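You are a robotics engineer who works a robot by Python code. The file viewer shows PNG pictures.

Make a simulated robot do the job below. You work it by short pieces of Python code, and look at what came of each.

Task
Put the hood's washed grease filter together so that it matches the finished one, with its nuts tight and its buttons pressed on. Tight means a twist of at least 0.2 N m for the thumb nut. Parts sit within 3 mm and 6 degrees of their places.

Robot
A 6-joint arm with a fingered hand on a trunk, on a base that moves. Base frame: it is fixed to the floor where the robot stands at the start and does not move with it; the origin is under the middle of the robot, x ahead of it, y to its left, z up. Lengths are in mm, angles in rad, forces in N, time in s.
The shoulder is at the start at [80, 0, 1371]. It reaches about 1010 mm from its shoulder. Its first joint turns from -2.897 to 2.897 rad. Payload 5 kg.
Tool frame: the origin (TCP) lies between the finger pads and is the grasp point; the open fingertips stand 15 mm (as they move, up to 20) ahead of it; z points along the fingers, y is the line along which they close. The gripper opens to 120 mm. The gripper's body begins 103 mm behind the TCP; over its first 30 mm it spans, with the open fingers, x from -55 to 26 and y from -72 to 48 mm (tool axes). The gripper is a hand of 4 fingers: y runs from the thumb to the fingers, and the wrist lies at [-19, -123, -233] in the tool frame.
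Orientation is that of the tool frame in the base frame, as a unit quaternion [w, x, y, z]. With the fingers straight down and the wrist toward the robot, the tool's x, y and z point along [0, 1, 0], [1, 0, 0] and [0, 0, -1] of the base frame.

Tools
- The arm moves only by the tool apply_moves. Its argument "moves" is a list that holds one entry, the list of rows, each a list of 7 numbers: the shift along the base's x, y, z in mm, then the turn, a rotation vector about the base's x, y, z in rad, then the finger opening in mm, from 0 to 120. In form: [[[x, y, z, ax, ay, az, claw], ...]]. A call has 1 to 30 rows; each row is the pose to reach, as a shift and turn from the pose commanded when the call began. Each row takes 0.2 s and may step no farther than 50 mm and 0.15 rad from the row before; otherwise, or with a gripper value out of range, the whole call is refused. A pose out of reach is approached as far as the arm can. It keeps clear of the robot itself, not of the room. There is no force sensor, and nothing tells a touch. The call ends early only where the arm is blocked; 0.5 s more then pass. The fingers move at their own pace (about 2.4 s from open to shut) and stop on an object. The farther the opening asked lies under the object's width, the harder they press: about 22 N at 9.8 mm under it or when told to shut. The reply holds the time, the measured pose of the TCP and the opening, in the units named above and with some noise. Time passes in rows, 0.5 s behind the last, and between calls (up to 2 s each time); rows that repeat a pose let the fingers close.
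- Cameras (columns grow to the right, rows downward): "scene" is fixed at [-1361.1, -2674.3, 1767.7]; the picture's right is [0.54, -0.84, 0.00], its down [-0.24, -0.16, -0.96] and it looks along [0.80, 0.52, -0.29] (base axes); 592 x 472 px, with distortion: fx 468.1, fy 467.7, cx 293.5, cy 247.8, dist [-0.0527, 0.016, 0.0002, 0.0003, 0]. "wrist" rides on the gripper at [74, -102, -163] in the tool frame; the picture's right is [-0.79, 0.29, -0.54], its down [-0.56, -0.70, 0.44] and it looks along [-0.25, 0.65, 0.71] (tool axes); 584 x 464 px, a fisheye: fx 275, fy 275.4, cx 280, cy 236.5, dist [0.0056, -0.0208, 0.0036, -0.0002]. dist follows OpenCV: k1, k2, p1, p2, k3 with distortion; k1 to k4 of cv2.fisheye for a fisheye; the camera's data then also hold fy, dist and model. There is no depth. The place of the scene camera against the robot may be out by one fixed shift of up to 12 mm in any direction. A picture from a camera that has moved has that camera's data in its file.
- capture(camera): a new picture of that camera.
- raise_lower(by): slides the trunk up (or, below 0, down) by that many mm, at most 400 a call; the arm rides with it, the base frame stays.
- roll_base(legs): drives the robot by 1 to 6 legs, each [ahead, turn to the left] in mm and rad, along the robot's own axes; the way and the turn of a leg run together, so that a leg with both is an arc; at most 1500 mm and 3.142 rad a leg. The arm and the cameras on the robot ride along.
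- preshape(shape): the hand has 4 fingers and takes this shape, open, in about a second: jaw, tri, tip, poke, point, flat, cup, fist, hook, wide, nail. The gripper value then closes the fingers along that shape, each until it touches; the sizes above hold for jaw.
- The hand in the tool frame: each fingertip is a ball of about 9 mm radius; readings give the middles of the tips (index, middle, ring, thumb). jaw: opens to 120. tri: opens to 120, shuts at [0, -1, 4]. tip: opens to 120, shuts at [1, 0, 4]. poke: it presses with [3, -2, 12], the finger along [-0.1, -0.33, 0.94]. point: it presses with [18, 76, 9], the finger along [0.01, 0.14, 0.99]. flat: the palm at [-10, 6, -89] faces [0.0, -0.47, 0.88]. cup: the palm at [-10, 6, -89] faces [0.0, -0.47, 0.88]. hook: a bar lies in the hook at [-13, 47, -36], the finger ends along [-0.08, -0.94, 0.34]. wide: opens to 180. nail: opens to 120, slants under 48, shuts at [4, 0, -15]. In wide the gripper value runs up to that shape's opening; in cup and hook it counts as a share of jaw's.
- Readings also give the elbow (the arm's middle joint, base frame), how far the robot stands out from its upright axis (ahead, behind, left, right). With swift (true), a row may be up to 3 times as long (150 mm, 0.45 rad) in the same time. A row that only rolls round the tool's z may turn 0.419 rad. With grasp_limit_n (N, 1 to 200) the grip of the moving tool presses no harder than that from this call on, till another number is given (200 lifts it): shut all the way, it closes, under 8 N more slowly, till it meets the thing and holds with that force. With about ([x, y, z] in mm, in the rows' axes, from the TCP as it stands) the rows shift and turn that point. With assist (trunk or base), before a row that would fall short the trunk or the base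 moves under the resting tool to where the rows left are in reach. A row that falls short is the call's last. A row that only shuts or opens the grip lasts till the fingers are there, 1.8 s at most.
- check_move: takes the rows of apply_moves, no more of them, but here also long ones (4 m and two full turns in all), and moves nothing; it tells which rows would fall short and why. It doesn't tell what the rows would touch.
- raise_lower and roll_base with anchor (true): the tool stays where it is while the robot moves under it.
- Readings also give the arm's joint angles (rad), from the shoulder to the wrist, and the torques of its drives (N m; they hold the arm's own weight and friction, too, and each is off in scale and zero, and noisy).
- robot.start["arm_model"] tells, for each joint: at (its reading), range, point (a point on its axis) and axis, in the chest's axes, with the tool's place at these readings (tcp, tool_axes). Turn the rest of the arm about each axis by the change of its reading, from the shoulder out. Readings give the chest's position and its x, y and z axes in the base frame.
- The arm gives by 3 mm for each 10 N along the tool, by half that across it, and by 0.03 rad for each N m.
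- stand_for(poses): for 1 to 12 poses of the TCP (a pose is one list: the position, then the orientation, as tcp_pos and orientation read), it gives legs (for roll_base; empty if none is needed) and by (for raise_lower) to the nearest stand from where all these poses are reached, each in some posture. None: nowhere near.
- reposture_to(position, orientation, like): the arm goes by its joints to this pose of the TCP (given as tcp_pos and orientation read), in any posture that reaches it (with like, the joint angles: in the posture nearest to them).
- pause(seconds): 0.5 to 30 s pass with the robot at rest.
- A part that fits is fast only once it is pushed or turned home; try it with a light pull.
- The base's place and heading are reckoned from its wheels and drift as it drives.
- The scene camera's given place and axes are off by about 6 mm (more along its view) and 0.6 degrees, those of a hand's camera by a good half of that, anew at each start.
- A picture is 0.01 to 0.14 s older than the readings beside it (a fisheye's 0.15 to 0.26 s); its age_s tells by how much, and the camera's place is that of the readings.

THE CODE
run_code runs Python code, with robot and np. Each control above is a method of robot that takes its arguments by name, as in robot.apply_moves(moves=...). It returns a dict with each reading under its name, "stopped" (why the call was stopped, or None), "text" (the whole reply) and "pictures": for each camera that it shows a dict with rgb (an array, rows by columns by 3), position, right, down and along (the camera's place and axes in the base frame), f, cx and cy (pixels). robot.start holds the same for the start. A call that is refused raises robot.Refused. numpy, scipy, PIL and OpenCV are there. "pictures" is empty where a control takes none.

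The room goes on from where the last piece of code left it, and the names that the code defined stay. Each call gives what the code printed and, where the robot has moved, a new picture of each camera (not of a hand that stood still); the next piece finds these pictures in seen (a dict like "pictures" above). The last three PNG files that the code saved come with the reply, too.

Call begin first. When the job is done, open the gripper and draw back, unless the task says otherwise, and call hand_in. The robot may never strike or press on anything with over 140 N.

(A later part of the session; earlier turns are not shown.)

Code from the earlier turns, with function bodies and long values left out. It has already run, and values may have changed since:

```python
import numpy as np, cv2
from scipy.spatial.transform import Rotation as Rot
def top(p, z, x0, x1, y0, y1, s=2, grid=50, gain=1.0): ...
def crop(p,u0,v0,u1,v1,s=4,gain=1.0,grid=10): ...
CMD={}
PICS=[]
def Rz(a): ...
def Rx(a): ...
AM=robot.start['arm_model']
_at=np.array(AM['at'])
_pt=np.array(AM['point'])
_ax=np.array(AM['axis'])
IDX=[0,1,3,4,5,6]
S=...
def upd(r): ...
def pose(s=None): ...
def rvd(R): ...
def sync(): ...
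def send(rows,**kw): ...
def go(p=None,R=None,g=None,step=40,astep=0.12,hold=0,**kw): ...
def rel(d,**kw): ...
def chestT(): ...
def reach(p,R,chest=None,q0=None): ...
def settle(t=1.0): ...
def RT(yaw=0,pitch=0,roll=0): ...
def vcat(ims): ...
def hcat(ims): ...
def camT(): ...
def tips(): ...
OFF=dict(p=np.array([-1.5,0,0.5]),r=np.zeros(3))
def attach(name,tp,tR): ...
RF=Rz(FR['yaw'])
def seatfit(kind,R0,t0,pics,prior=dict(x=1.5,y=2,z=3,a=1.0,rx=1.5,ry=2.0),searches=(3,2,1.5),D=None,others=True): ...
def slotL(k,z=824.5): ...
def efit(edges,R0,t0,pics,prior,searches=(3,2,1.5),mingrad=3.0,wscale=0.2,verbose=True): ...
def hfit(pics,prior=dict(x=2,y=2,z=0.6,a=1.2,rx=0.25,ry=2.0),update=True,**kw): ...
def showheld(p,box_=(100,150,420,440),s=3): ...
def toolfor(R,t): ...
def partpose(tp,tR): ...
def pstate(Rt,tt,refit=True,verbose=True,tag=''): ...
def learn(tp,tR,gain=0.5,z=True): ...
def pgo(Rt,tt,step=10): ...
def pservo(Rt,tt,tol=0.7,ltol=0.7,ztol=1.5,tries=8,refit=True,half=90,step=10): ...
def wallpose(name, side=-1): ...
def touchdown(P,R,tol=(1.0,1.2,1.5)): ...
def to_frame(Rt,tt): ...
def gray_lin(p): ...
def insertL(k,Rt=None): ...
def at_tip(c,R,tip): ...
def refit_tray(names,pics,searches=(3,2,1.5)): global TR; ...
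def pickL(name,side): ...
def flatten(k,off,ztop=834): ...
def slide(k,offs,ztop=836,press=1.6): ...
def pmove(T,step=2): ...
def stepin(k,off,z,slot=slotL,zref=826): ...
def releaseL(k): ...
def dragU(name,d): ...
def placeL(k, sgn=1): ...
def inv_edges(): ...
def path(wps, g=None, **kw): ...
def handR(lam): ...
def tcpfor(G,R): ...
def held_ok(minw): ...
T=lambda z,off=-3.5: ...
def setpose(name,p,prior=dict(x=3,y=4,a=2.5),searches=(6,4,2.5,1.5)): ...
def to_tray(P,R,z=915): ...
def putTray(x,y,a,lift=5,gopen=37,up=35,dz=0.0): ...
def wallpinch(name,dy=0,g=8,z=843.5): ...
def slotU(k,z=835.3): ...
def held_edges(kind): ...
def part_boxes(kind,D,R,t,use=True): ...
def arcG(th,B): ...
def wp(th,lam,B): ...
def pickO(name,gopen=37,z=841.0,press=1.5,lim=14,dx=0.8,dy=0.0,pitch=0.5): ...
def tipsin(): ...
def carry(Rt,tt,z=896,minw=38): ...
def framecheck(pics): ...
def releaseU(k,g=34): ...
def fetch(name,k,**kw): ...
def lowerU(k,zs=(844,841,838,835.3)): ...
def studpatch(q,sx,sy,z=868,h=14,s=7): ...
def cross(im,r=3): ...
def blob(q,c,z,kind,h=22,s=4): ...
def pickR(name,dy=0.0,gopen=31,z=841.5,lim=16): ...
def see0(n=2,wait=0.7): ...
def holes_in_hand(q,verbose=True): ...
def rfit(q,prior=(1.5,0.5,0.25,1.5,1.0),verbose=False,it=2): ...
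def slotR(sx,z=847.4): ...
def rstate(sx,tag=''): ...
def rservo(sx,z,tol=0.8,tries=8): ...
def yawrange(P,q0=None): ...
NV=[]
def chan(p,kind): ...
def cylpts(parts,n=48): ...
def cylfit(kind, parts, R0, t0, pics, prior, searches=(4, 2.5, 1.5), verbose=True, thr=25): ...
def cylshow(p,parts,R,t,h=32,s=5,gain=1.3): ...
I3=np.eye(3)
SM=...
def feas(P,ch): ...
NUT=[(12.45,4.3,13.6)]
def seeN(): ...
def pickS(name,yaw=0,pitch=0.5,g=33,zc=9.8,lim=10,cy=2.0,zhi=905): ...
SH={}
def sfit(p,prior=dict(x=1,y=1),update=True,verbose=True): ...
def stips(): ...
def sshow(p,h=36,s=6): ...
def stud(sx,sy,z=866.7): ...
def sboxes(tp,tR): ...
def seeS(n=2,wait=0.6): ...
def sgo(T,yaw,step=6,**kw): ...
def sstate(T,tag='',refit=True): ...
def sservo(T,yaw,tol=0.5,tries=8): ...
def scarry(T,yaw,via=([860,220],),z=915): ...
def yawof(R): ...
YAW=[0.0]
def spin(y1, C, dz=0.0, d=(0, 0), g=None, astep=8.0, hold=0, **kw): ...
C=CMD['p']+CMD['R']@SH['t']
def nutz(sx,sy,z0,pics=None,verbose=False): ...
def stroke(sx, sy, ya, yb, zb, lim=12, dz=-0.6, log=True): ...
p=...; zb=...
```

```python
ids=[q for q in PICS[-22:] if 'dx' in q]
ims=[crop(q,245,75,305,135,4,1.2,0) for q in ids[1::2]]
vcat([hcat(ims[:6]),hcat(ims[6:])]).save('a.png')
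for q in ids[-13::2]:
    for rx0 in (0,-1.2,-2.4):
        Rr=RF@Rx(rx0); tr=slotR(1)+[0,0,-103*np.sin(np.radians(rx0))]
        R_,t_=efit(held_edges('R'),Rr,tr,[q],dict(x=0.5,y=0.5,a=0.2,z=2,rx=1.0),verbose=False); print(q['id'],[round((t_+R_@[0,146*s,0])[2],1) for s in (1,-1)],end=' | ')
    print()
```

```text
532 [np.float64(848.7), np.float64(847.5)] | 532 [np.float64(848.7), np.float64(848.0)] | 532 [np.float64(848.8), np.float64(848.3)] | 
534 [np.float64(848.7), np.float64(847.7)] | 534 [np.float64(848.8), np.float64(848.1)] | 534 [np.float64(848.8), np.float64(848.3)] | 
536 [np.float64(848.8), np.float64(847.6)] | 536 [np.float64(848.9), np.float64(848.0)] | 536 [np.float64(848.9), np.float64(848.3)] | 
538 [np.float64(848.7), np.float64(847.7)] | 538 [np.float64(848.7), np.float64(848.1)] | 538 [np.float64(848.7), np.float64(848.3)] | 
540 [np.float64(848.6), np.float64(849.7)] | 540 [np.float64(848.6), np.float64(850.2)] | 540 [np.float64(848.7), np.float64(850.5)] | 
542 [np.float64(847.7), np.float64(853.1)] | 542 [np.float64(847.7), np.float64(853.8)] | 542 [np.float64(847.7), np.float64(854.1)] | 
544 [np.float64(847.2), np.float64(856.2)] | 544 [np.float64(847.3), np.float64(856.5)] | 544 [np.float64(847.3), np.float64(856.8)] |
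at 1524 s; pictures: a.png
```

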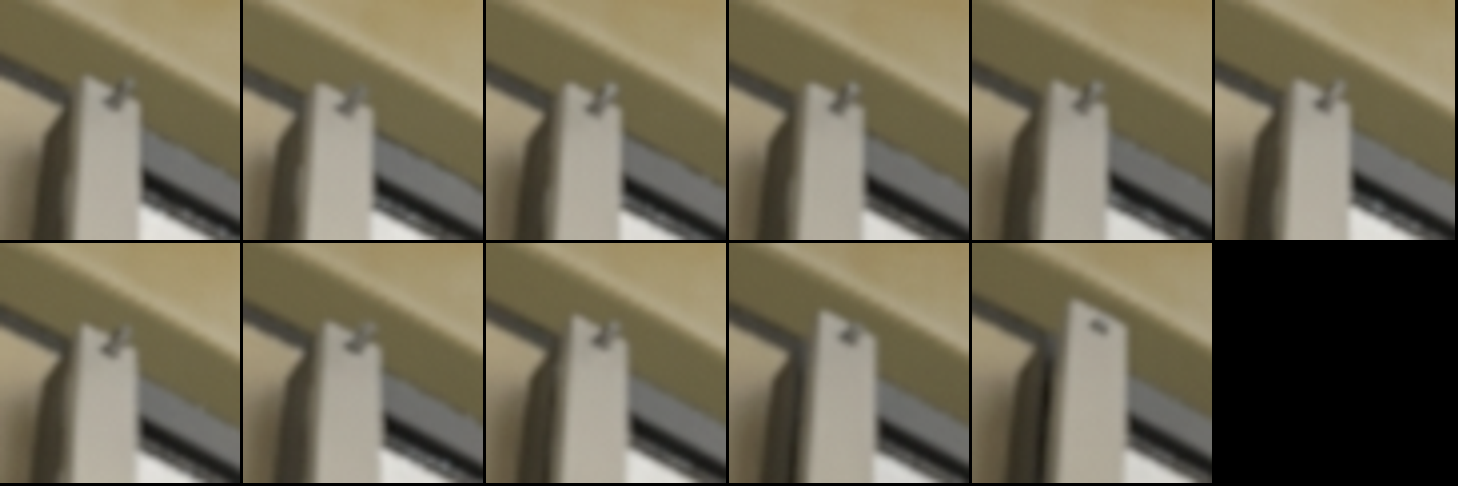

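```python
def railz(sx,q,verbose=True):
    R_,t_=efit(held_edges('R'),RF,slotR(sx,848),[q],dict(x=0.5,y=0.5,a=0.2,z=2,rx=1.5),searches=(5,3,2,1.5),verbose=False); z=[round(float((t_+R_@[0,146*s,0])[2]),1) for s in (1,-1)]
    if verbose: print('  rail ends (left,right)',z)
    return z
def regrip_pose(sx,sy,zb):
    R=RT(YAW[0],0.0); want=stud(sx,sy,zb+14.8)-R@np.array([0,1.0,0])*[1,1,0]-OFF['p']; go(want,Rot.from_rotvec(-OFF['r']).as_matrix()@R,step=4)
def back(sx,sy,ya,yb,zb):
    Cc=stud(sx,sy,0)-OFF['p']; regrip_pose(sx,sy,zb); spin(ya,Cc); go(g=0,hold=2,grasp_limit_n=14); spin(yb,Cc,dz=0.5); go(g=32,hold=1); spin(ya,Cc)
    z,p=nutz(sx,sy,zb+0.5); print('  back: base z %.2f'%z,end=''); railz(sx,p); return z,p
OFF['p']=np.array([-1.8,0.2,0.6])
for i in range(3): zb,p=back(1,1,-110,70,zb)
crop(p,225,75,325,335,3,1.2,0).save('a.png')
```

```text
back: base z 856.35  rail ends (left,right) [847.0, 854.3]
  back: base z 856.52  rail ends (left,right) [847.4, 850.9]
  back: base z 857.25  rail ends (left,right) [847.8, 848.5]
at 1567 s; pictures: scene, wrist, a.png
```

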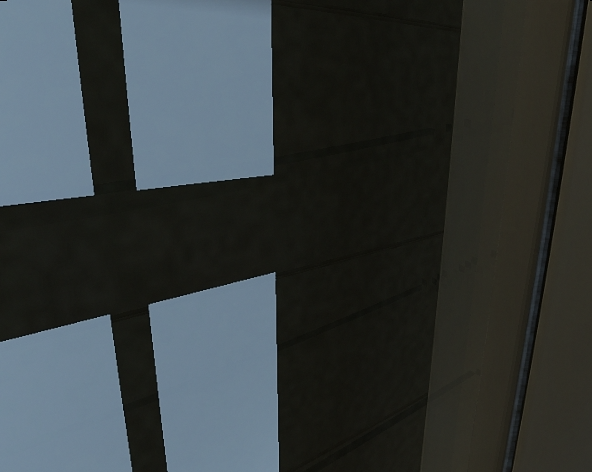

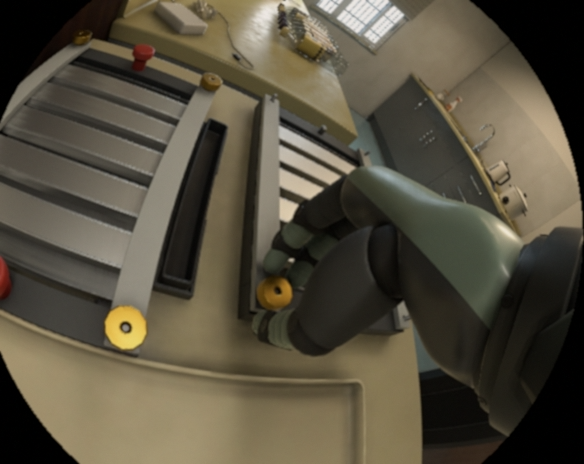

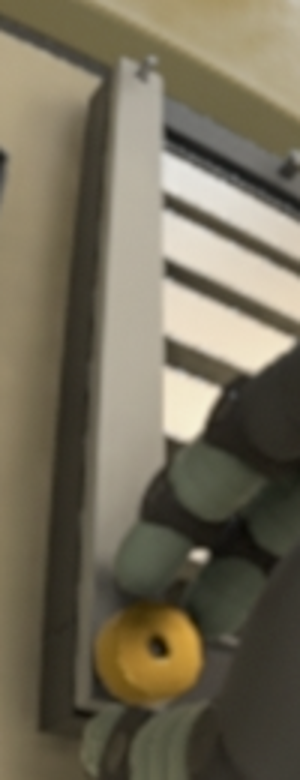

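```python
rel([0,0,12],step=4); rel([0,0,45],step=20); SH.clear()
spin(0,stud(1,1,0)); 
c0,C0=chestT()
for dz in (-80,-120):
    print(dz)
    for n,pt_ in (('n1',-4),('n2',-1),('n3',-1),('b1',-6)):
        r=reach(SM[n]+[0,0,14],RT(0,pt_),chest=(c0+[0,0,dz],C0)); print('  ',n,r['q'],r['err'],r['elbow'],r['wrist'])
# wall: where it meets the bench, from an earlier view
top(NV[4],821.3,1080,1180,480,720,4,20,1.3).save('a.png')
```

```text
-80
   n1 [-0.38  1.09  0.    0.21 -0.43 -0.64  0.65] 15.9 [ 638.  410. 1197.] [ 930.  531. 1067.]
   n2 [-0.23  0.9   0.    0.61 -0.19 -0.87  0.32] 0.0 [ 621.  349. 1130.] [ 948.  430. 1072.]
   n3 [ 0.13  0.82  0.    0.78  0.09 -0.94 -0.15] 0.0 [ 609.  228. 1103.] [ 948.  188. 1072.]
   b1 [-0.16  0.85  0.    0.68 -0.17 -0.79  0.25] 0.0 [ 614.  325. 1113.] [ 947.  386. 1060.]
-120
   n1 [-0.38  1.14  0.    0.21 -0.4  -0.71  0.61] 3.4 [ 645.  414. 1178.] [ 943.  537. 1066.]
   n2 [-0.23  0.88  0.    0.77 -0.18 -1.01  0.29] 0.0 [ 616.  348. 1083.] [ 948.  430. 1072.]
   n3 [ 0.13  0.81  0.    0.9   0.08 -1.06 -0.13] 0.0 [ 608.  228. 1061.] [ 948.  188. 1072.]
   b1 [-0.16  0.83  0.    0.83 -0.15 -0.93  0.22] 0.0 [ 610.  325. 1068.] [ 947.  386. 1060.]
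at 1573 s; pictures: scene, wrist, a.png
```

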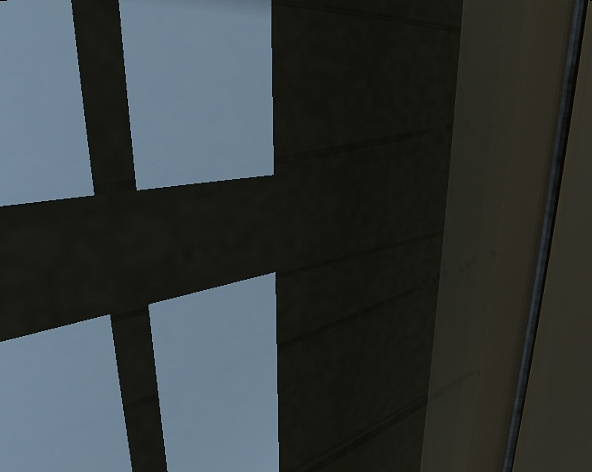

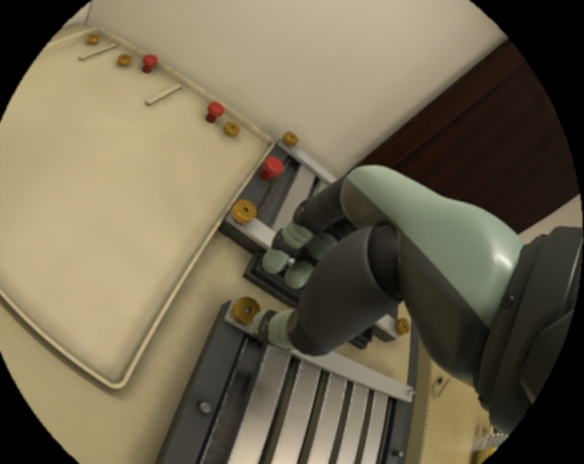

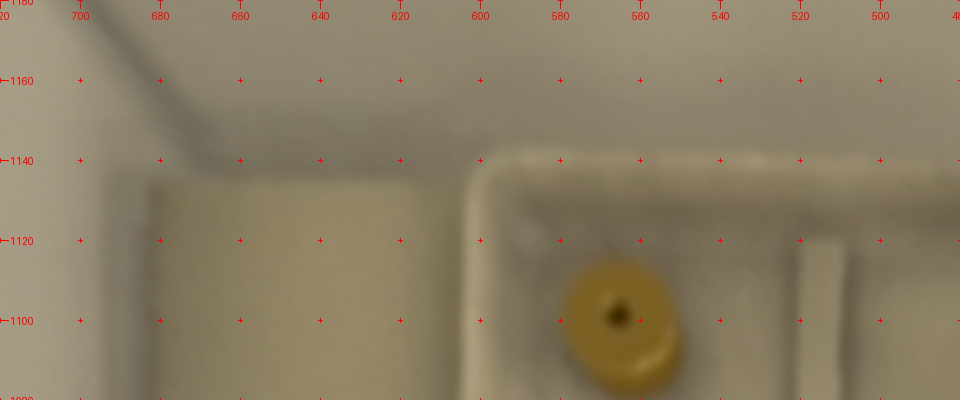

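```python
def trunk(by):
    upd(robot.raise_lower(by=by,anchor=True)); sync(); print('chest',chestT()[0],'tcp',CMD['p'].round(1))
go([860,200,950],RT(0,0)); trunk(-100)
p=pickS('n3',yaw=0,pitch=-1,zhi=910)
rel([0,0,12],step=4); p1,tp,tR=seeN(); sfit(p1); print(tips(),chestT()[0])
hcat([sshow(p),sshow(p1)]).save('a.png')
```

```text
chest [ 207.746  266.209 1333.5  ] tcp [856.5 200.8 947.9]
  approach [ 1.5 -1.4 -1.1] n 45 [1073.4  210.2  827.4]
  approach [-0.4  0.9  0.4] n 53 [1075.1  207.1  827.4]
  closed [-0.1  1.7  4.5] [-0.   0.3  4.9] 21.0 [[11.7, 16.9, 5.3], [-11.0, 19.2, 3.9], [0.1, -19.4, 3.8]] [-0.4 -4.6  0.2 -2.  -0.1 -1.   0.1]
  cylfit n 35 mad 0.33 x=-0.9(0.3) y=0.8(0.2)
  tips r [20.2 20.7 20.6] z [13.6 15.1 14.1] nut in tool [-0.8  0.8 18.5]
  cylfit n 35 mad 0.41 x=-0.1(0.3) y=0.3(0.2)
[[11.7, 16.9, 5.3], [-11.0, 19.2, 3.9], [-0.6, -20.6, 3.0]] [ 209.049  267.011 1334.4  ]
at 1587 s; pictures: scene, wrist, a.png
```

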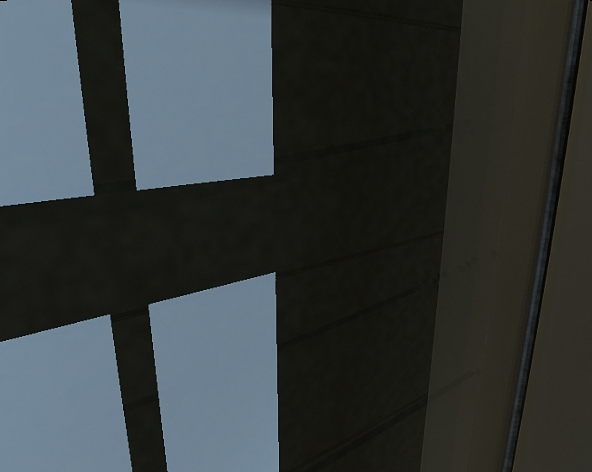

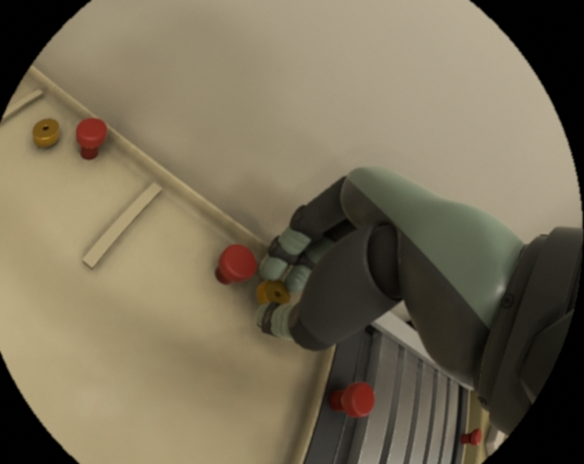

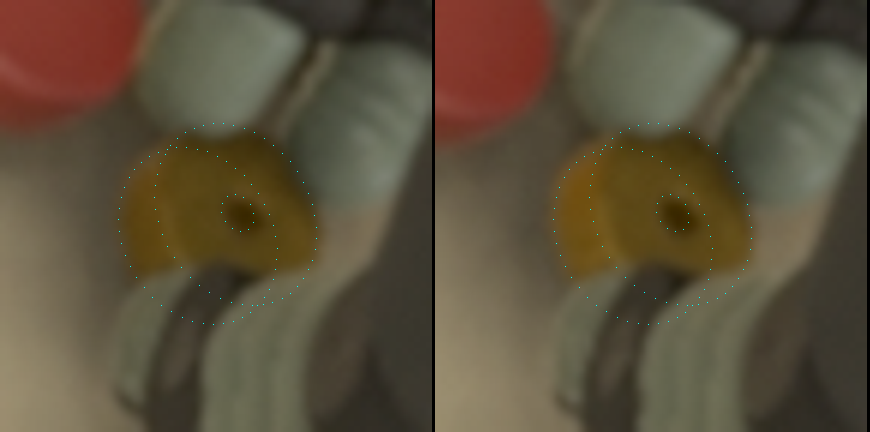

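```python
def putS(x,y,up=25):
    p,tp,tR=seeN(); c=tp+tR@SH['t']; d=np.array([x,y,827.4+0.8])-c; name=SH['name']
    path([(CMD['p']+d*[1,1,0],None,12,0.1),(CMD['p']+d,None,3,0.1)]); go(g=33,hold=2); SH.clear(); rel([0,0,up],step=8); SM[name]=np.array([x,y,827.4])
rel([0,0,-4],step=2); putS(1010,215)
p=pickS('n3',yaw=0,zhi=875)
rel([0,0,12],step=4); p1,tp,tR=seeN(); sfit(p1); v=stips()
hcat([sshow(p),sshow(p1)]).save('a.png')
```

```text
approach [ 1.7 -0.6 -1. ] n 45 [1010.5  215.5  827.4]
  approach [ 0.4 -0.6 -1.3] n 56 [1010.   216.2  827.4]
  closed [ 1.4 -2.2  1.3] [ 0.6 -0.9 -0. ] 20.0 [[10.8, 17.3, 5.1], [-11.1, 17.7, 4.6], [-0.1, -20.3, 2.7]] [-0.3 -0.1  0.5 -0.4 -0.   0.  -0. ]
  cylfit n 37 mad 0.38 x=0.0(0.3) y=-2.0(0.2)
  tips r [19.8 20.5 20.9] z [10.1 10.7 12.8] nut in tool [ 0.2  0.7 15.4]
  cylfit n 39 mad 0.57 x=0.0(0.3) y=-0.1(0.2)
  tips r [19.8 20.4 20.9] z [10.1 10.7 12.8] nut in tool [ 0.2  0.7 15.4]
at 1602 s; pictures: scene, wrist, a.png
```

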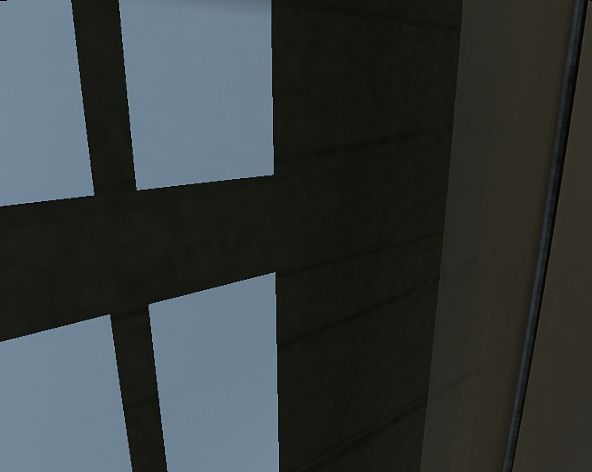

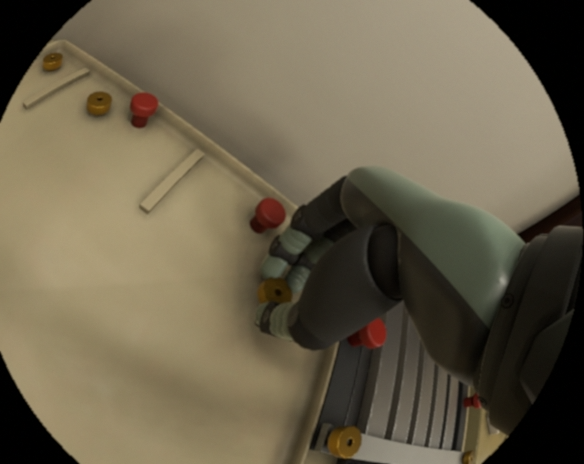

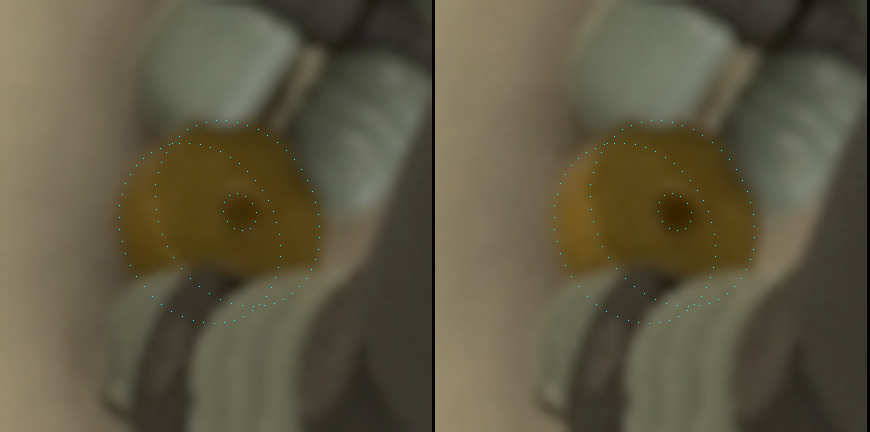

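```python
p,tp,tR=seeN(); c=tp+tR@SH['t']; rel([0,0,827.4+0.5-c[2]],step=4); go(g=30,hold=2); SM['n3']=np.r_[c[:2],827.4]
rel([0,0,-3.0],step=2); t2=S['joint torques']; go(g=0,hold=3,grasp_limit_n=10); p,tp,tR=seeN(); print(tp,tp-CMD['p'],tips())
SH.update(R=tR.T,t=tR.T@(SM['n3']-tp)); sfit(p,dict(x=2,y=2)); stips()
rel([0,0,12],step=4); p1,tp,tR=seeN(); sfit(p1); v=stips()
assert v[:,2].max()<11.8
scarry(stud(1,-1,885),0,via=([860,215],[790,60])); p0,tp,tR,e=sstate(stud(1,-1)); learn(tp,tR,0.8)
p,ok=sservo(stud(1,-1,871),0)
hcat([sshow(p1)]+[crop(q,230,250,330,370,4,1.3,0) for q in (p0,p)]).save('a.png')
```

```text
[1009.021  216.61   841.036] [0.207 1.716 0.433] [[10.9, 15.9, 4.8], [-11.9, 15.8, 4.4], [0.2, -20.9, 3.5]]
  cylfit n 39 mad 0.43 x=-0.4(0.3) y=1.5(0.2)
  tips r [19.5 19.7 20.8] z [ 8.7  9.2 10.3] nut in tool [-0.3 -0.  13.6]
  cylfit n 39 mad 0.35 x=-0.3(0.3) y=0.2(0.2)
  tips r [19.6 20.  20.6] z [ 8.7  9.2 10.3] nut in tool [-0.1 -0.3 13.6]
   pic 560 n 737 base z 885.8 err [ 0.3 -0.6] t-c [-1.3 -0.4  1.4] inhand [-0.2  0.1] T [27.74, 7.65, 0.36, 0.44] gap 18.1
   pic 561 n 746 base z 870.0 err [0.2 0.3] t-c [-1.2  0.2  0.2] inhand [ 0.1 -0.1] T [26.02, 7.67, 0.48, 0.39] gap 18.0
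at 1618 s; pictures: scene, wrist, a.png
```

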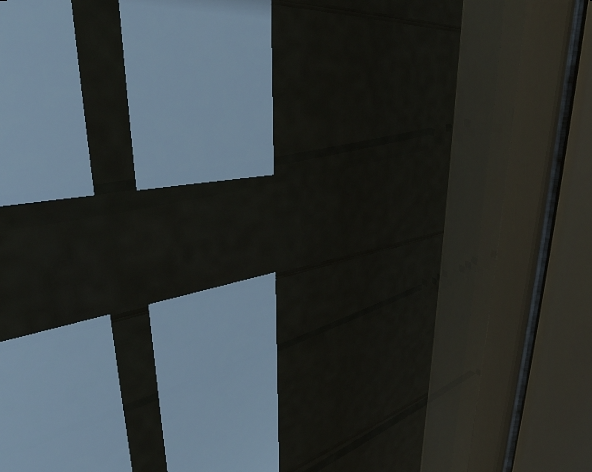

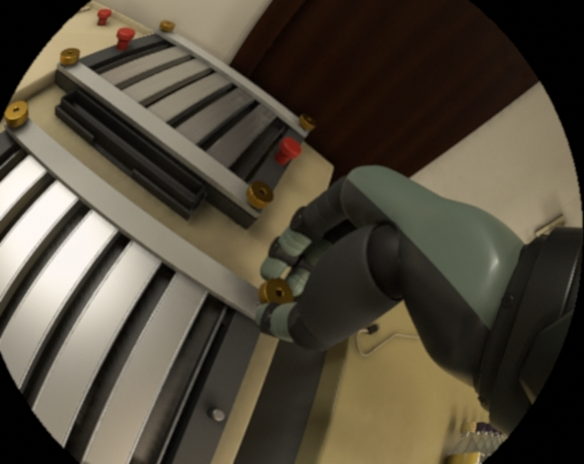

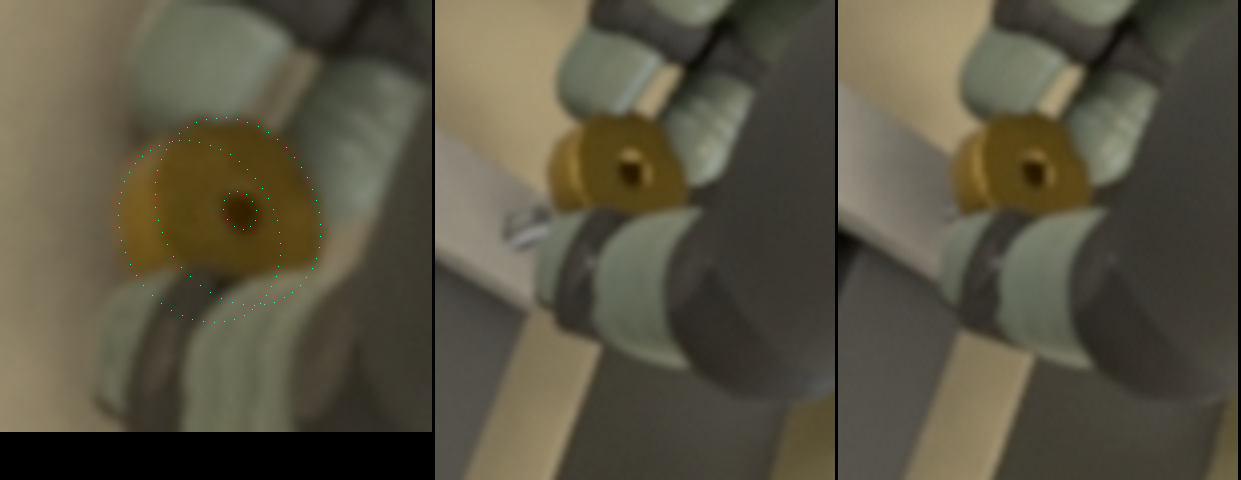

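```python
def seat(sx,sy):
    o0=OFF['p'][2]
    for i in range(9):
        rel([0,0,-2.3],step=2.3); p,tp,tR,e=sstate(stud(sx,sy))
        if (tp-CMD['p'])[2]>o0+1.5 or np.abs(cylfit.x[:2]).max()>0.9 or e[2]<-8.5: break
    return p,e[2]+866.7
p,zb=seat(1,-1)
if zb<863:
    YAW[0]=0; C=CMD['p']+CMD['R']@SH['t']
    for y in (-60,-120): spin(y,C); p,tp,tR,e=sstate(stud(1,-1),str(y))
crop(p,230,250,330,370,4,1.3,0).save('a.png')
```

```text
pic 562 n 727 base z 868.7 err [-0.2  0.3] t-c [-1.5  0.2  1.3] inhand [-0.  -0.1] T [27.42, 7.83, 0.3, 0.51] gap 18.0
   pic 563 n 757 base z 866.1 err [-0.1  0.1] t-c [-1.5 -0.1  1. ] inhand [-0.   0.1] T [26.41, 8.54, 0.49, 0.46] gap 18.0
   pic 564 n 751 base z 863.7 err [-0.  0.] t-c [-1.3 -0.2  0.9] inhand [-0.  0.] T [26.89, 7.58, 0.54, 0.47] gap 18.0
   pic 565 n 769 base z 861.3 err [-0.8  0.4] t-c [-2.1 -0.2  0.8] inhand [-0.1  0.4] T [26.88, 8.75, 0.77, 0.31] gap 17.2
   pic 566 n 733 base z 860.8 err [-0.7  0.4] t-c [-2.2 -0.   2.6] inhand [ 0.3 -0.1] T [25.3, 7.63, 0.4, 0.3] gap 17.2
  -60 pic 567 n 353 base z 859.0 err [ 0.6 -0.6] t-c [-0.8 -0.4  0.8] inhand [ 0.5 -0.6] T [24.2, 7.2, 0.78, 0.36] gap 20.1
  -120 pic 568 n 80 base z 858.7 err [-0.1  0.3] t-c [-0.9  0.1  0.5] inhand [0.3 0.1] T [26.2, 6.85, 0.06, 0.23] gap 20.3
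at 1628 s; pictures: scene, wrist, a.png
```

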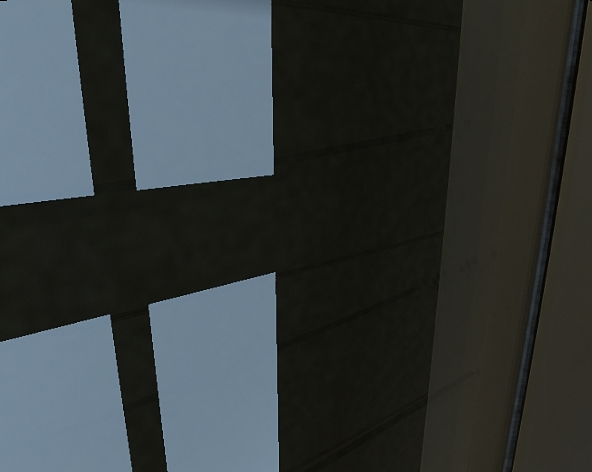

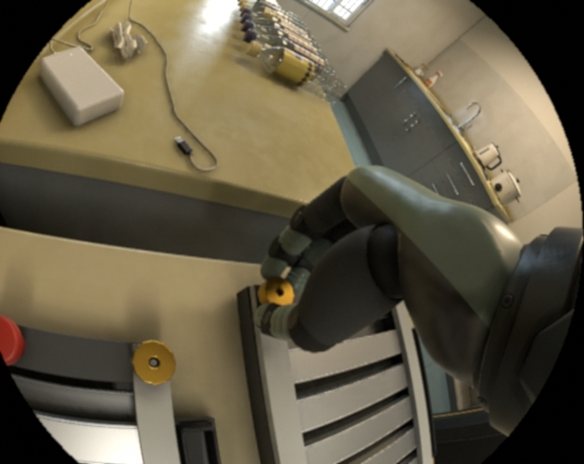

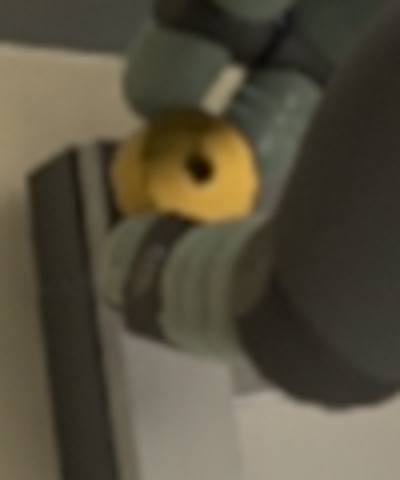

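```python
def tq(n=6):
    T=[]
    for i in range(n): upd(robot.capture(camera='wrist')); T.append(S['joint torques'])
    return np.mean(T,0)
def stroke2(sx,sy,ya,yb,zb,lim=12,astep=8.0,nT=3,pic=False):
    Cc=stud(sx,sy,0)-OFF['p']; go(g=32,hold=1); regrip_pose(sx,sy,zb); spin(ya,Cc)
    p,tp,tR=seeS(); z,_=nutz(sx,sy,zb,[p]); nn=cylfit.n; tc=tp-CMD['p']
    if p['n']>200: learn(tp,tR,0.3)
    dz=-abs(yb-ya)/360
    go(g=0,hold=2,grasp_limit_n=lim); spin(yb,Cc,dz=dz,astep=astep); settle(0.5); T=tq(nT); rp,rR=pose()
    print('  z before %.2f (n %d/%d)'%(z,nn,p['n']),'t-c',tc.round(1),'| after: lag %.2f'%rvd(rR@CMD['R'].T)[2],'e',(rp-CMD['p']).round(1),'T',T[4:].round(2),'gap',S['finger_gap'])
    return z,p
zb=860.0
for i in range(9):
    z,p=stroke2(1,-1,20,-120,zb); zb-=140/360
railz(1,p); cylshow(p,NUT,I3,stud(1,-1,z),40,5).save('a.png')
```

```text
z before 859.98 (n 53/803) t-c [-1.3  0.1  0.3] | after: lag 0.18 e [-0.8 -0.4  0.3] T [-0.65  0.14  0.41] gap 17.5
  z before 859.43 (n 50/802) t-c [-1.2  0.1  0.3] | after: lag -0.12 e [-1.6  0.3  0.1] T [-0.65  0.07  0.43] gap 18.1
  z before 858.85 (n 48/802) t-c [-1.1  0.3 -0.1] | after: lag 0.11 e [-1.  -0.3  0.7] T [-1.    0.35  0.41] gap 21.2
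  z before 858.78 (n 48/798) t-c [-1.6  0.5  1.7] | after: lag 0.33 e [-1.   0.6  1.2] T [-1.11  0.6   0.56] gap 19.3
  z before 858.40 (n 52/800) t-c [-1.3 -0.2 -0.1] | after: lag -0.03 e [-1.2 -0.5 -0.3] T [-1.35  0.4   0.41] gap 20.2
  z before 858.14 (n 53/797) t-c [-1.  -0.2 -0.4] | after: lag -0.04 e [-1.8  0.3 -0. ] T [-1.04  0.92  0.59] gap 19.0
  z before 857.69 (n 54/798) t-c [-0.6 -0.4 -0.7] | after: lag 0.31 e [-1.   0.7  0.4] T [-1.65  0.44  0.59] gap 19.4
  z before 857.16 (n 50/794) t-c [-2.3  0.7  0.8] | after: lag 0.07 e [-0.5  0.4  0.3] T [-1.33  0.01  0.29] gap 21.1
  z before 856.84 (n 52/801) t-c [-1.1 -0.2  1. ] | after: lag 0.09 e [-1.   0.6 -0.1] T [-1.27  0.03  0.21] gap 19.1
  rail ends (left,right) [848.4, 846.3]
at 1745 s; pictures: scene, wrist, a.png
```

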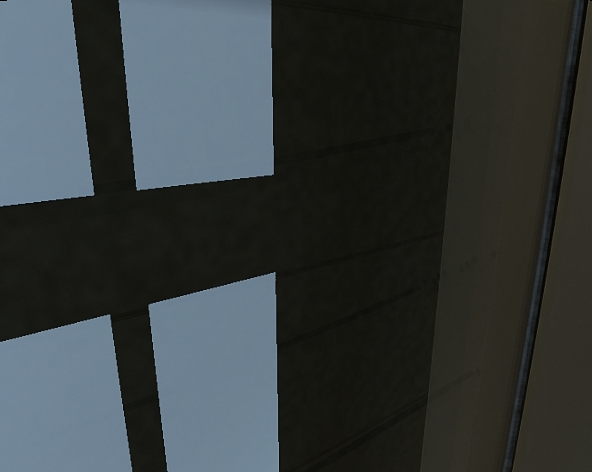

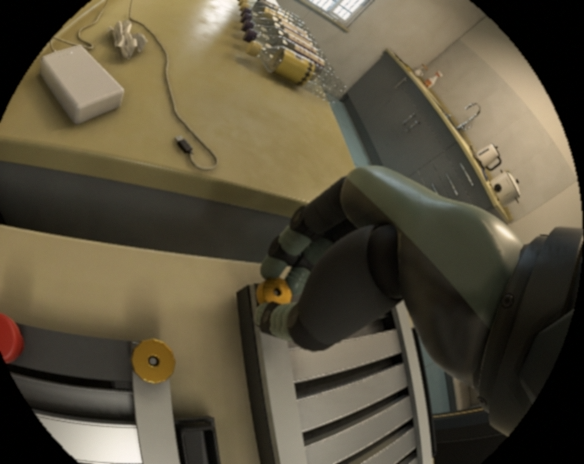

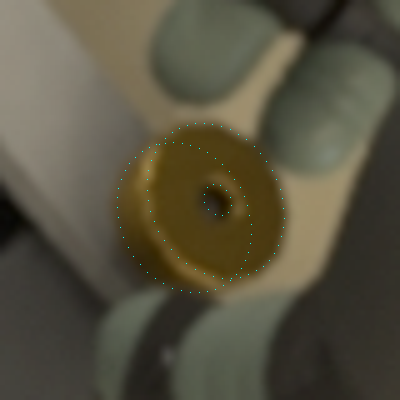

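```python
def jac(q):
    R=np.eye(3);t=np.zeros(3);A=[];Pp=[]
    for i in IDX:
        a=_ax[i]/np.linalg.norm(_ax[i]); A.append(R@a); Pp.append(R@_pt[i]+t)
        Ri=Rot.from_rotvec(a*(q[i]-_at[i])).as_matrix(); t=R@(_pt[i]-Ri@_pt[i])+t; R=R@Ri
    p=R@np.array(AM['tcp'])+t; RR=R@np.array(AM['tool_axes']).T
    return np.array([np.r_[RR.T@np.cross(a,p-o)/1000,RR.T@a] for a,o in zip(A,Pp)])   # rows: joint; cols: F(3), M(3) in tool axes
def wrench(dT,q):
    J=jac(q); W=np.diag(1/np.array([0.6,0.8,0.5,0.12,0.08,0.05])); Pr=np.diag(1/np.array([15,15,15,0.08,0.08,1.0]))
    A=np.vstack([W@J,Pr]); w=np.linalg.lstsq(A,np.r_[W@np.array(dT)[IDX],np.zeros(6)],rcond=None)[0]; return w,np.sqrt(np.linalg.inv(A.T@A)[5,5])
print(jac(np.array(S['joint angles'])).round(3))
def release_test(tag=''):
    settle(0.5); T1=tq(8); pa,tpa,tRa=seeS(); ra=pose()[1]; g1=S['finger_gap']
    go(g=32,hold=1); settle(0.7); T0=tq(8); pb,tpb,tRb=seeS(); rb=pose()[1]
    w,sd=wrench(T1-T0,np.array(S['joint angles'])); dy=rvd(tRa@tRb.T)[2]
    print('  %s twist by torques %.2f(%.2f) F'%(tag,w[5],sd),w[:3].round(1),'dT',(T1-T0)[4:].round(2),'| spring-back %.2f deg (%.2f Nm), encoders %.2f'%(dy,dy/1.72,rvd(ra@rb.T)[2]),'n',pa['n'],'gap',g1); return w[5],pa,pb
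release_test('free')
z,p=stroke2(1,-1,20,-50,856.6); release_test('lim12')
z,p=stroke2(1,-1,20,-50,856.5); release_test('lim12')
```

```text
[[-0.153  0.698 -0.003  0.004  0.005  1.   ]
 [ 0.459  0.017 -0.706 -0.045  0.999 -0.005]
 [ 0.23   0.009 -0.367 -0.045  0.999 -0.005]
 [ 0.025 -0.233  0.121  0.991  0.045 -0.123]
 [ 0.258  0.014 -0.029 -0.11   0.794 -0.598]
 [ 0.042  0.016 -0.012 -0.     0.602  0.799]]
  free twist by torques -0.02(0.07) F [0.1 0.  0.3] dT [ 0.14  0.01 -0.02] | spring-back 0.04 deg (0.02 Nm), encoders 0.00 n 75 gap 19.1
  z before 856.40 (n 51/797) t-c [-1.3 -0.1  0.7] | after: lag 0.03 e [-0.4  0.9  0. ] T [-0.16  0.87  0.32] gap 20.3
  lim12 twist by torques 0.04(0.08) F [0.5 0.7 1.2] dT [0.22 0.03 0.07] | spring-back 0.05 deg (0.03 Nm), encoders 0.00 n 380 gap 19.7
  z before 856.25 (n 48/795) t-c [-0.5  0.4  0.5] | after: lag 0.01 e [-0.1 -0.2  1.7] T [-1.19  0.72  0.33] gap 17.7
  lim12 twist by torques 0.07(0.08) F [-4.2 -1.  -1.3] dT [-1.17 -0.2  -0.14] | spring-back -0.17 deg (-0.10 Nm), encoders -0.00 n 380 gap 17.7
at 1775 s; pictures: scene, wrist
```

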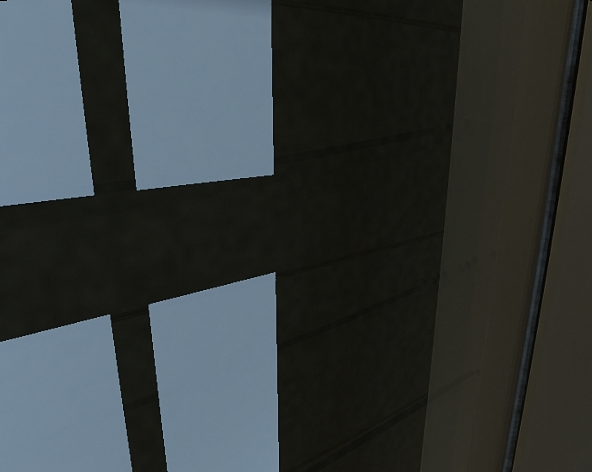

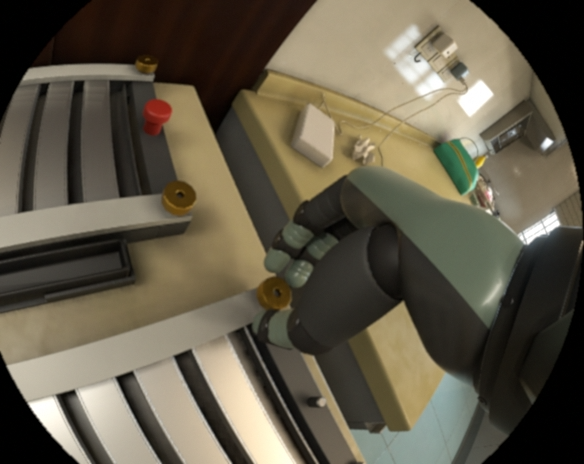

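```python
for i in range(3):
    z,p=stroke2(1,-1,20,-50,856.4,lim=22); m,pa,pb=release_test('lim22'); railz(1,p)
    if m>0.3: break
hcat([cylshow(q,NUT,I3,stud(1,-1,z),40,5) for q in (p,pa,pb)]).save('a.png')
```

```text
z before 856.29 (n 50/798) t-c [-1.2  0.6  1.1] | after: lag 0.39 e [1.1 0.2 0.2] T [-1.16  1.41  0.36] gap 16.0
  lim22 twist by torques 0.21(0.08) F [-3.8  2.6 -2.3] dT [-1.19  0.73  0.07] | spring-back 0.13 deg (0.08 Nm), encoders 0.11 n 387 gap 16.0
  rail ends (left,right) [848.3, 846.4]
  z before 856.15 (n 51/795) t-c [-1.2  0.5  1.1] | after: lag 0.42 e [-1.3 -0.4  1.3] T [-0.14  0.9   0.53] gap 16.9
  lim22 twist by torques 0.17(0.08) F [0.2 1.3 0.7] dT [-0.08  0.18  0.15] | spring-back 0.46 deg (0.27 Nm), encoders 0.45 n 379 gap 16.8
  rail ends (left,right) [848.2, 846.3]
  z before 856.08 (n 52/798) t-c [-1.5  0.1  0.7] | after: lag 0.23 e [3.1 2.  0. ] T [-2.31  0.23  0.13] gap 14.4
  lim22 twist by torques 0.19(0.08) F [-9.1 -1.7 -0.8] dT [-2.4  -0.63 -0.25] | spring-back -0.02 deg (-0.01 Nm), encoders 0.25 n 384 gap 13.5
  rail ends (left,right) [848.4, 846.2]
at 1811 s; pictures: scene, wrist, a.png
```

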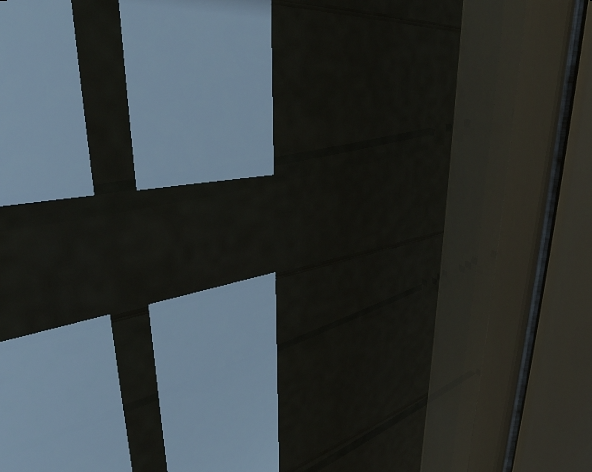

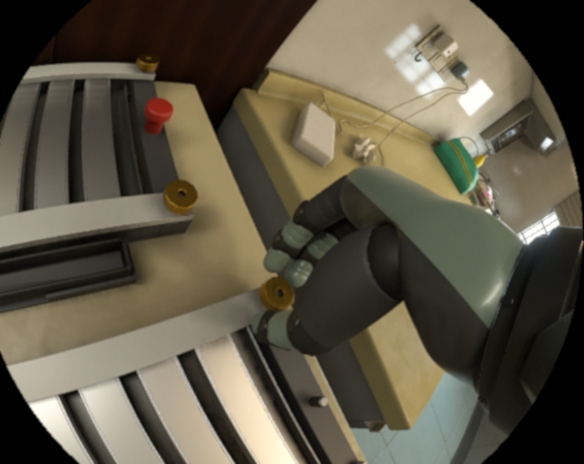

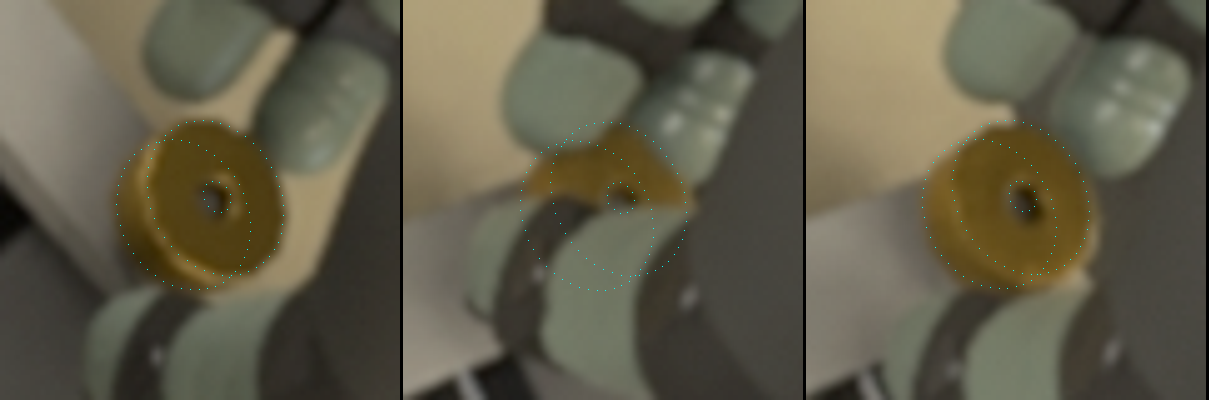

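```python
def tight(sx,sy,ya,da=25,zt=868.2,lim=200,cy=1.0,astep=5.0):
    go(g=32,hold=1); Cc=stud(sx,sy,0)-OFF['p']
    if abs(YAW[0]-ya)>1e-6: go(CMD['p']*[1,1,0]+[0,0,zt+2.5-OFF['p'][2]],step=3); spin(ya,Cc)
    R=RT(ya,0.3); P=stud(sx,sy,zt)-R@np.array([0,cy,0])*[1,1,0]
    for k in range(3):
        go(P-OFF['p'],Rot.from_rotvec(-OFF['r']).as_matrix()@R,step=3); p,tp,tR=seeS(); e=tp-P; learn(tp,tR,0.5,z=(tp-CMD['p'])[2]<1.6)
        if np.abs(e[:2]).max()<0.9 and e[2]<0.9: break
    z,_=nutz(sx,sy,856.2,[p]); print('  z %.2f'%z,'grip err',e.round(1))
    Cc=CMD['p']+(stud(sx,sy,0)-tp)
    go(g=0,hold=3,grasp_limit_n=lim); g0=S['finger_gap']; t0=tips(); spin(ya-da,Cc,astep=astep); t1=tips()
    m,pa,pb=release_test(); print('     tips',t0,'->',t1); return m,p,pa,pb
for i in range(3):
    m,p,pa,pb=tight(1,-1,5)
hcat([cylshow(q,NUT,I3,stud(1,-1,856.1),40,5) for q in (p,pa,pb)]).save('a.png')
```

```text
z 855.07 grip err [-0.6  0.4 -0.1]
   twist by torques 0.24(0.08) F [-6.7  1.4 -0.5] dT [-1.58  1.21 -0.08] | spring-back 0.42 deg (0.24 Nm), encoders 0.36 n 615 gap 13.4
     tips [[12.0, 15.4, 4.3], [-11.1, 16.9, 5.6], [0.1, -19.8, 2.8]] -> [[11.0, 12.1, 5.4], [-10.9, 17.9, 5.1], [-4.1, -20.2, 3.0]]
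  z 855.04 grip err [ 0.5  0.1 -0.1]
   twist by torques 0.14(0.08) F [-2.   1.6 -0. ] dT [-0.3   0.63  0.06] | spring-back 0.39 deg (0.23 Nm), encoders 0.36 n 611 gap 15.7
     tips [[11.8, 16.3, 4.9], [-12.0, 15.6, 4.9], [0.4, -19.9, 3.0]] -> [[11.8, 13.0, 3.6], [-11.5, 17.7, 4.7], [-3.3, -20.7, 3.5]]
  z 854.89 grip err [ 0.9  0.4 -0.4]
   twist by torques 0.14(0.08) F [-4.3  0.3 -1.2] dT [-0.98  0.75 -0.06] | spring-back 0.77 deg (0.45 Nm), encoders 0.77 n 611 gap 14.6
     tips [[10.8, 14.1, 5.3], [-13.2, 14.0, 5.1], [-1.4, -21.1, 2.6]] -> [[11.5, 13.3, 3.7], [-12.1, 16.2, 5.7], [-3.4, -20.9, 2.8]]
at 1848 s; pictures: scene, wrist, a.png
```

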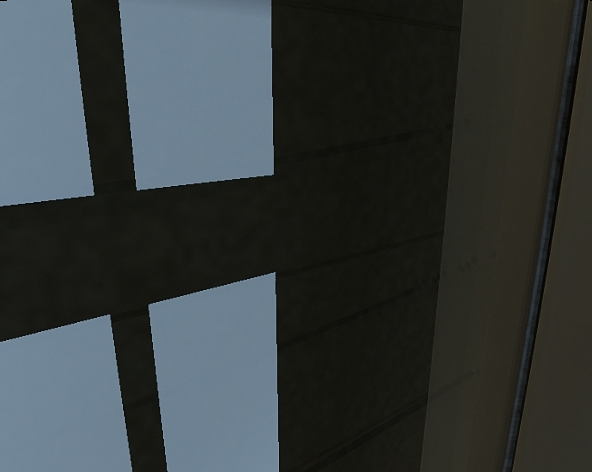

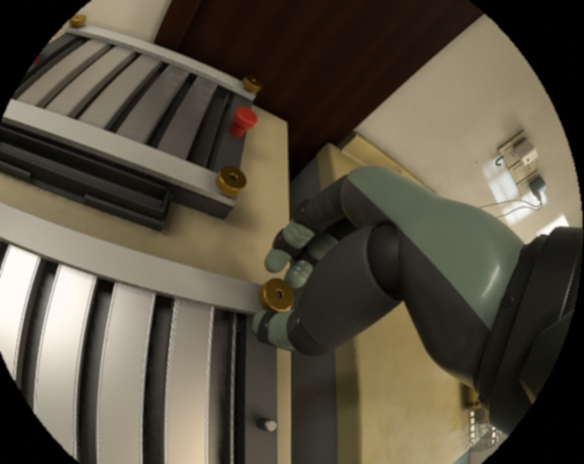

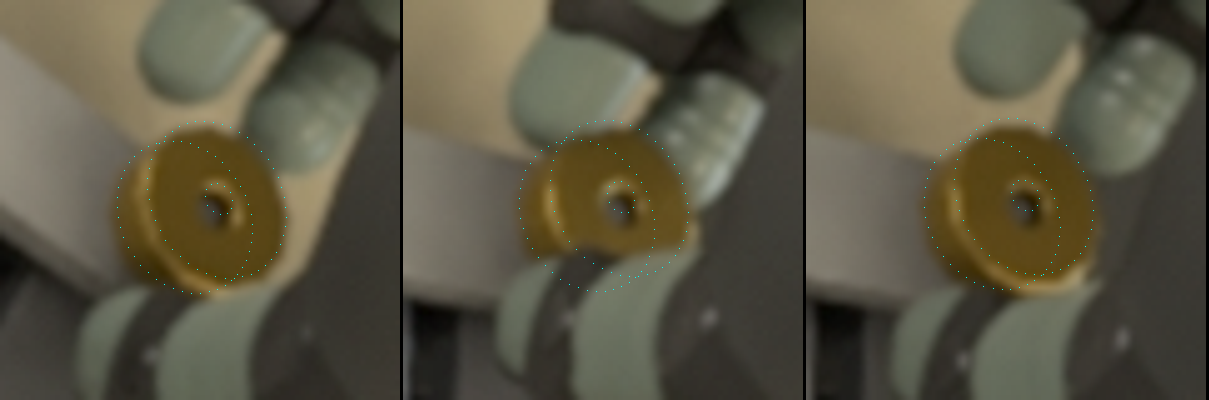

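```python
def samp(n,dt=None):
    T=[];tt=[]
    for i in range(n):
        if dt: settle(dt)
        else: upd(robot.capture(camera='wrist'))
        T.append(S['joint torques']); tt.append(S['time'])
    return np.array(T)[:,IDX],np.array(tt)
T,tt=samp(20); print('captures',tt[[0,-1]],T.std(0).round(3))
T,tt=samp(20,0.5); print('pauses',T.std(0).round(3))
def grip_at(sx,sy,ya,zt=868.2,cy=1.0,pitch=0.3,cx=0.0):
    go(g=32,hold=1); Cc=stud(sx,sy,0)-OFF['p']
    if abs(YAW[0]-ya)>1e-6: go(CMD['p']*[1,1,0]+[0,0,zt+2.5-OFF['p'][2]],step=3); spin(ya,Cc)
    R=RT(ya,pitch); P=stud(sx,sy,zt)-R@np.array([cx,cy,0])*[1,1,0]
    for k in range(4):
        go(P-OFF['p'],Rot.from_rotvec(-OFF['r']).as_matrix()@R,step=3); p,tp,tR=seeS(); e=tp-P; learn(tp,tR,0.5,z=(tp-CMD['p'])[2]<1.6)
        if np.abs(e[:2]).max()<0.8 and e[2]<0.9: break
    return p,CMD['p']+(stud(sx,sy,0)-tp)
def full(dT): x=np.zeros(7); x[IDX]=dT; return x
p,Cc=grip_at(1,-1,5,zt=868.8)
go(g=0,hold=3,grasp_limit_n=200); spin(-20,Cc,astep=5); Ta=np.array(S['joint torques'])[IDX]; ta=S['time']
T,tt=samp(40); pa,tpa,tRa=seeS(); q=np.array(S['joint angles']); tp_=tips()
go(g=32,hold=1); settle(0.5); T0,_=samp(30); pb,tpb,tRb=seeS(); J=jac(q)
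print('times',ta,tt[[0,9,19,29,39]])
for name,d in [('first',Ta-T0.mean(0))]+[(str(k),T[k:k+10].mean(0)-T0.mean(0)) for k in (0,10,20,30)]:
    print(name,d.round(2),'prior-fit',wrench(full(d),q)[0].round(2),'exact',np.linalg.solve(J,d).round(2))
print('deflection',(tRb.T@(tpa-tpb)).round(2),(tRb.T@rvd(tRa@tRb.T)).round(2),tp_)
```

```text
captures [1848. 1848.] [0. 0. 0. 0. 0. 0.]
pauses [0.331 0.311 0.343 0.052 0.056 0.054]
times 1866.4 [1866.4 1866.4 1866.4 1866.4 1866.4]
first [ 2.56  2.07  1.04 -0.89  1.06 -0.2 ] prior-fit [-4.86  1.93 -0.57 -0.   -0.   -0.04] exact [-4.16  0.88 -0.7  -0.23 -0.18  0.08]
0 [ 2.56  2.07  1.04 -0.89  1.06 -0.2 ] prior-fit [-4.86  1.93 -0.57 -0.   -0.   -0.04] exact [-4.16  0.88 -0.7  -0.23 -0.18  0.08]
10 [ 2.56  2.07  1.04 -0.89  1.06 -0.2 ] prior-fit [-4.86  1.93 -0.57 -0.   -0.   -0.04] exact [-4.16  0.88 -0.7  -0.23 -0.18  0.08]
20 [ 2.56  2.07  1.04 -0.89  1.06 -0.2 ] prior-fit [-4.86  1.93 -0.57 -0.   -0.   -0.04] exact [-4.16  0.88 -0.7  -0.23 -0.18  0.08]
30 [ 2.56  2.07  1.04 -0.89  1.06 -0.2 ] prior-fit [-4.86  1.93 -0.57 -0.   -0.   -0.04] exact [-4.16  0.88 -0.7  -0.23 -0.18  0.08]
deflection [ 2.96 -1.34 -0.9 ] [ 0.07 -0.1  -0.57] [[11.4, 12.8, 4.2], [-12.0, 18.2, 5.2], [-2.7, -19.8, 2.3]]
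at 1870 s; pictures: scene, wrist
```

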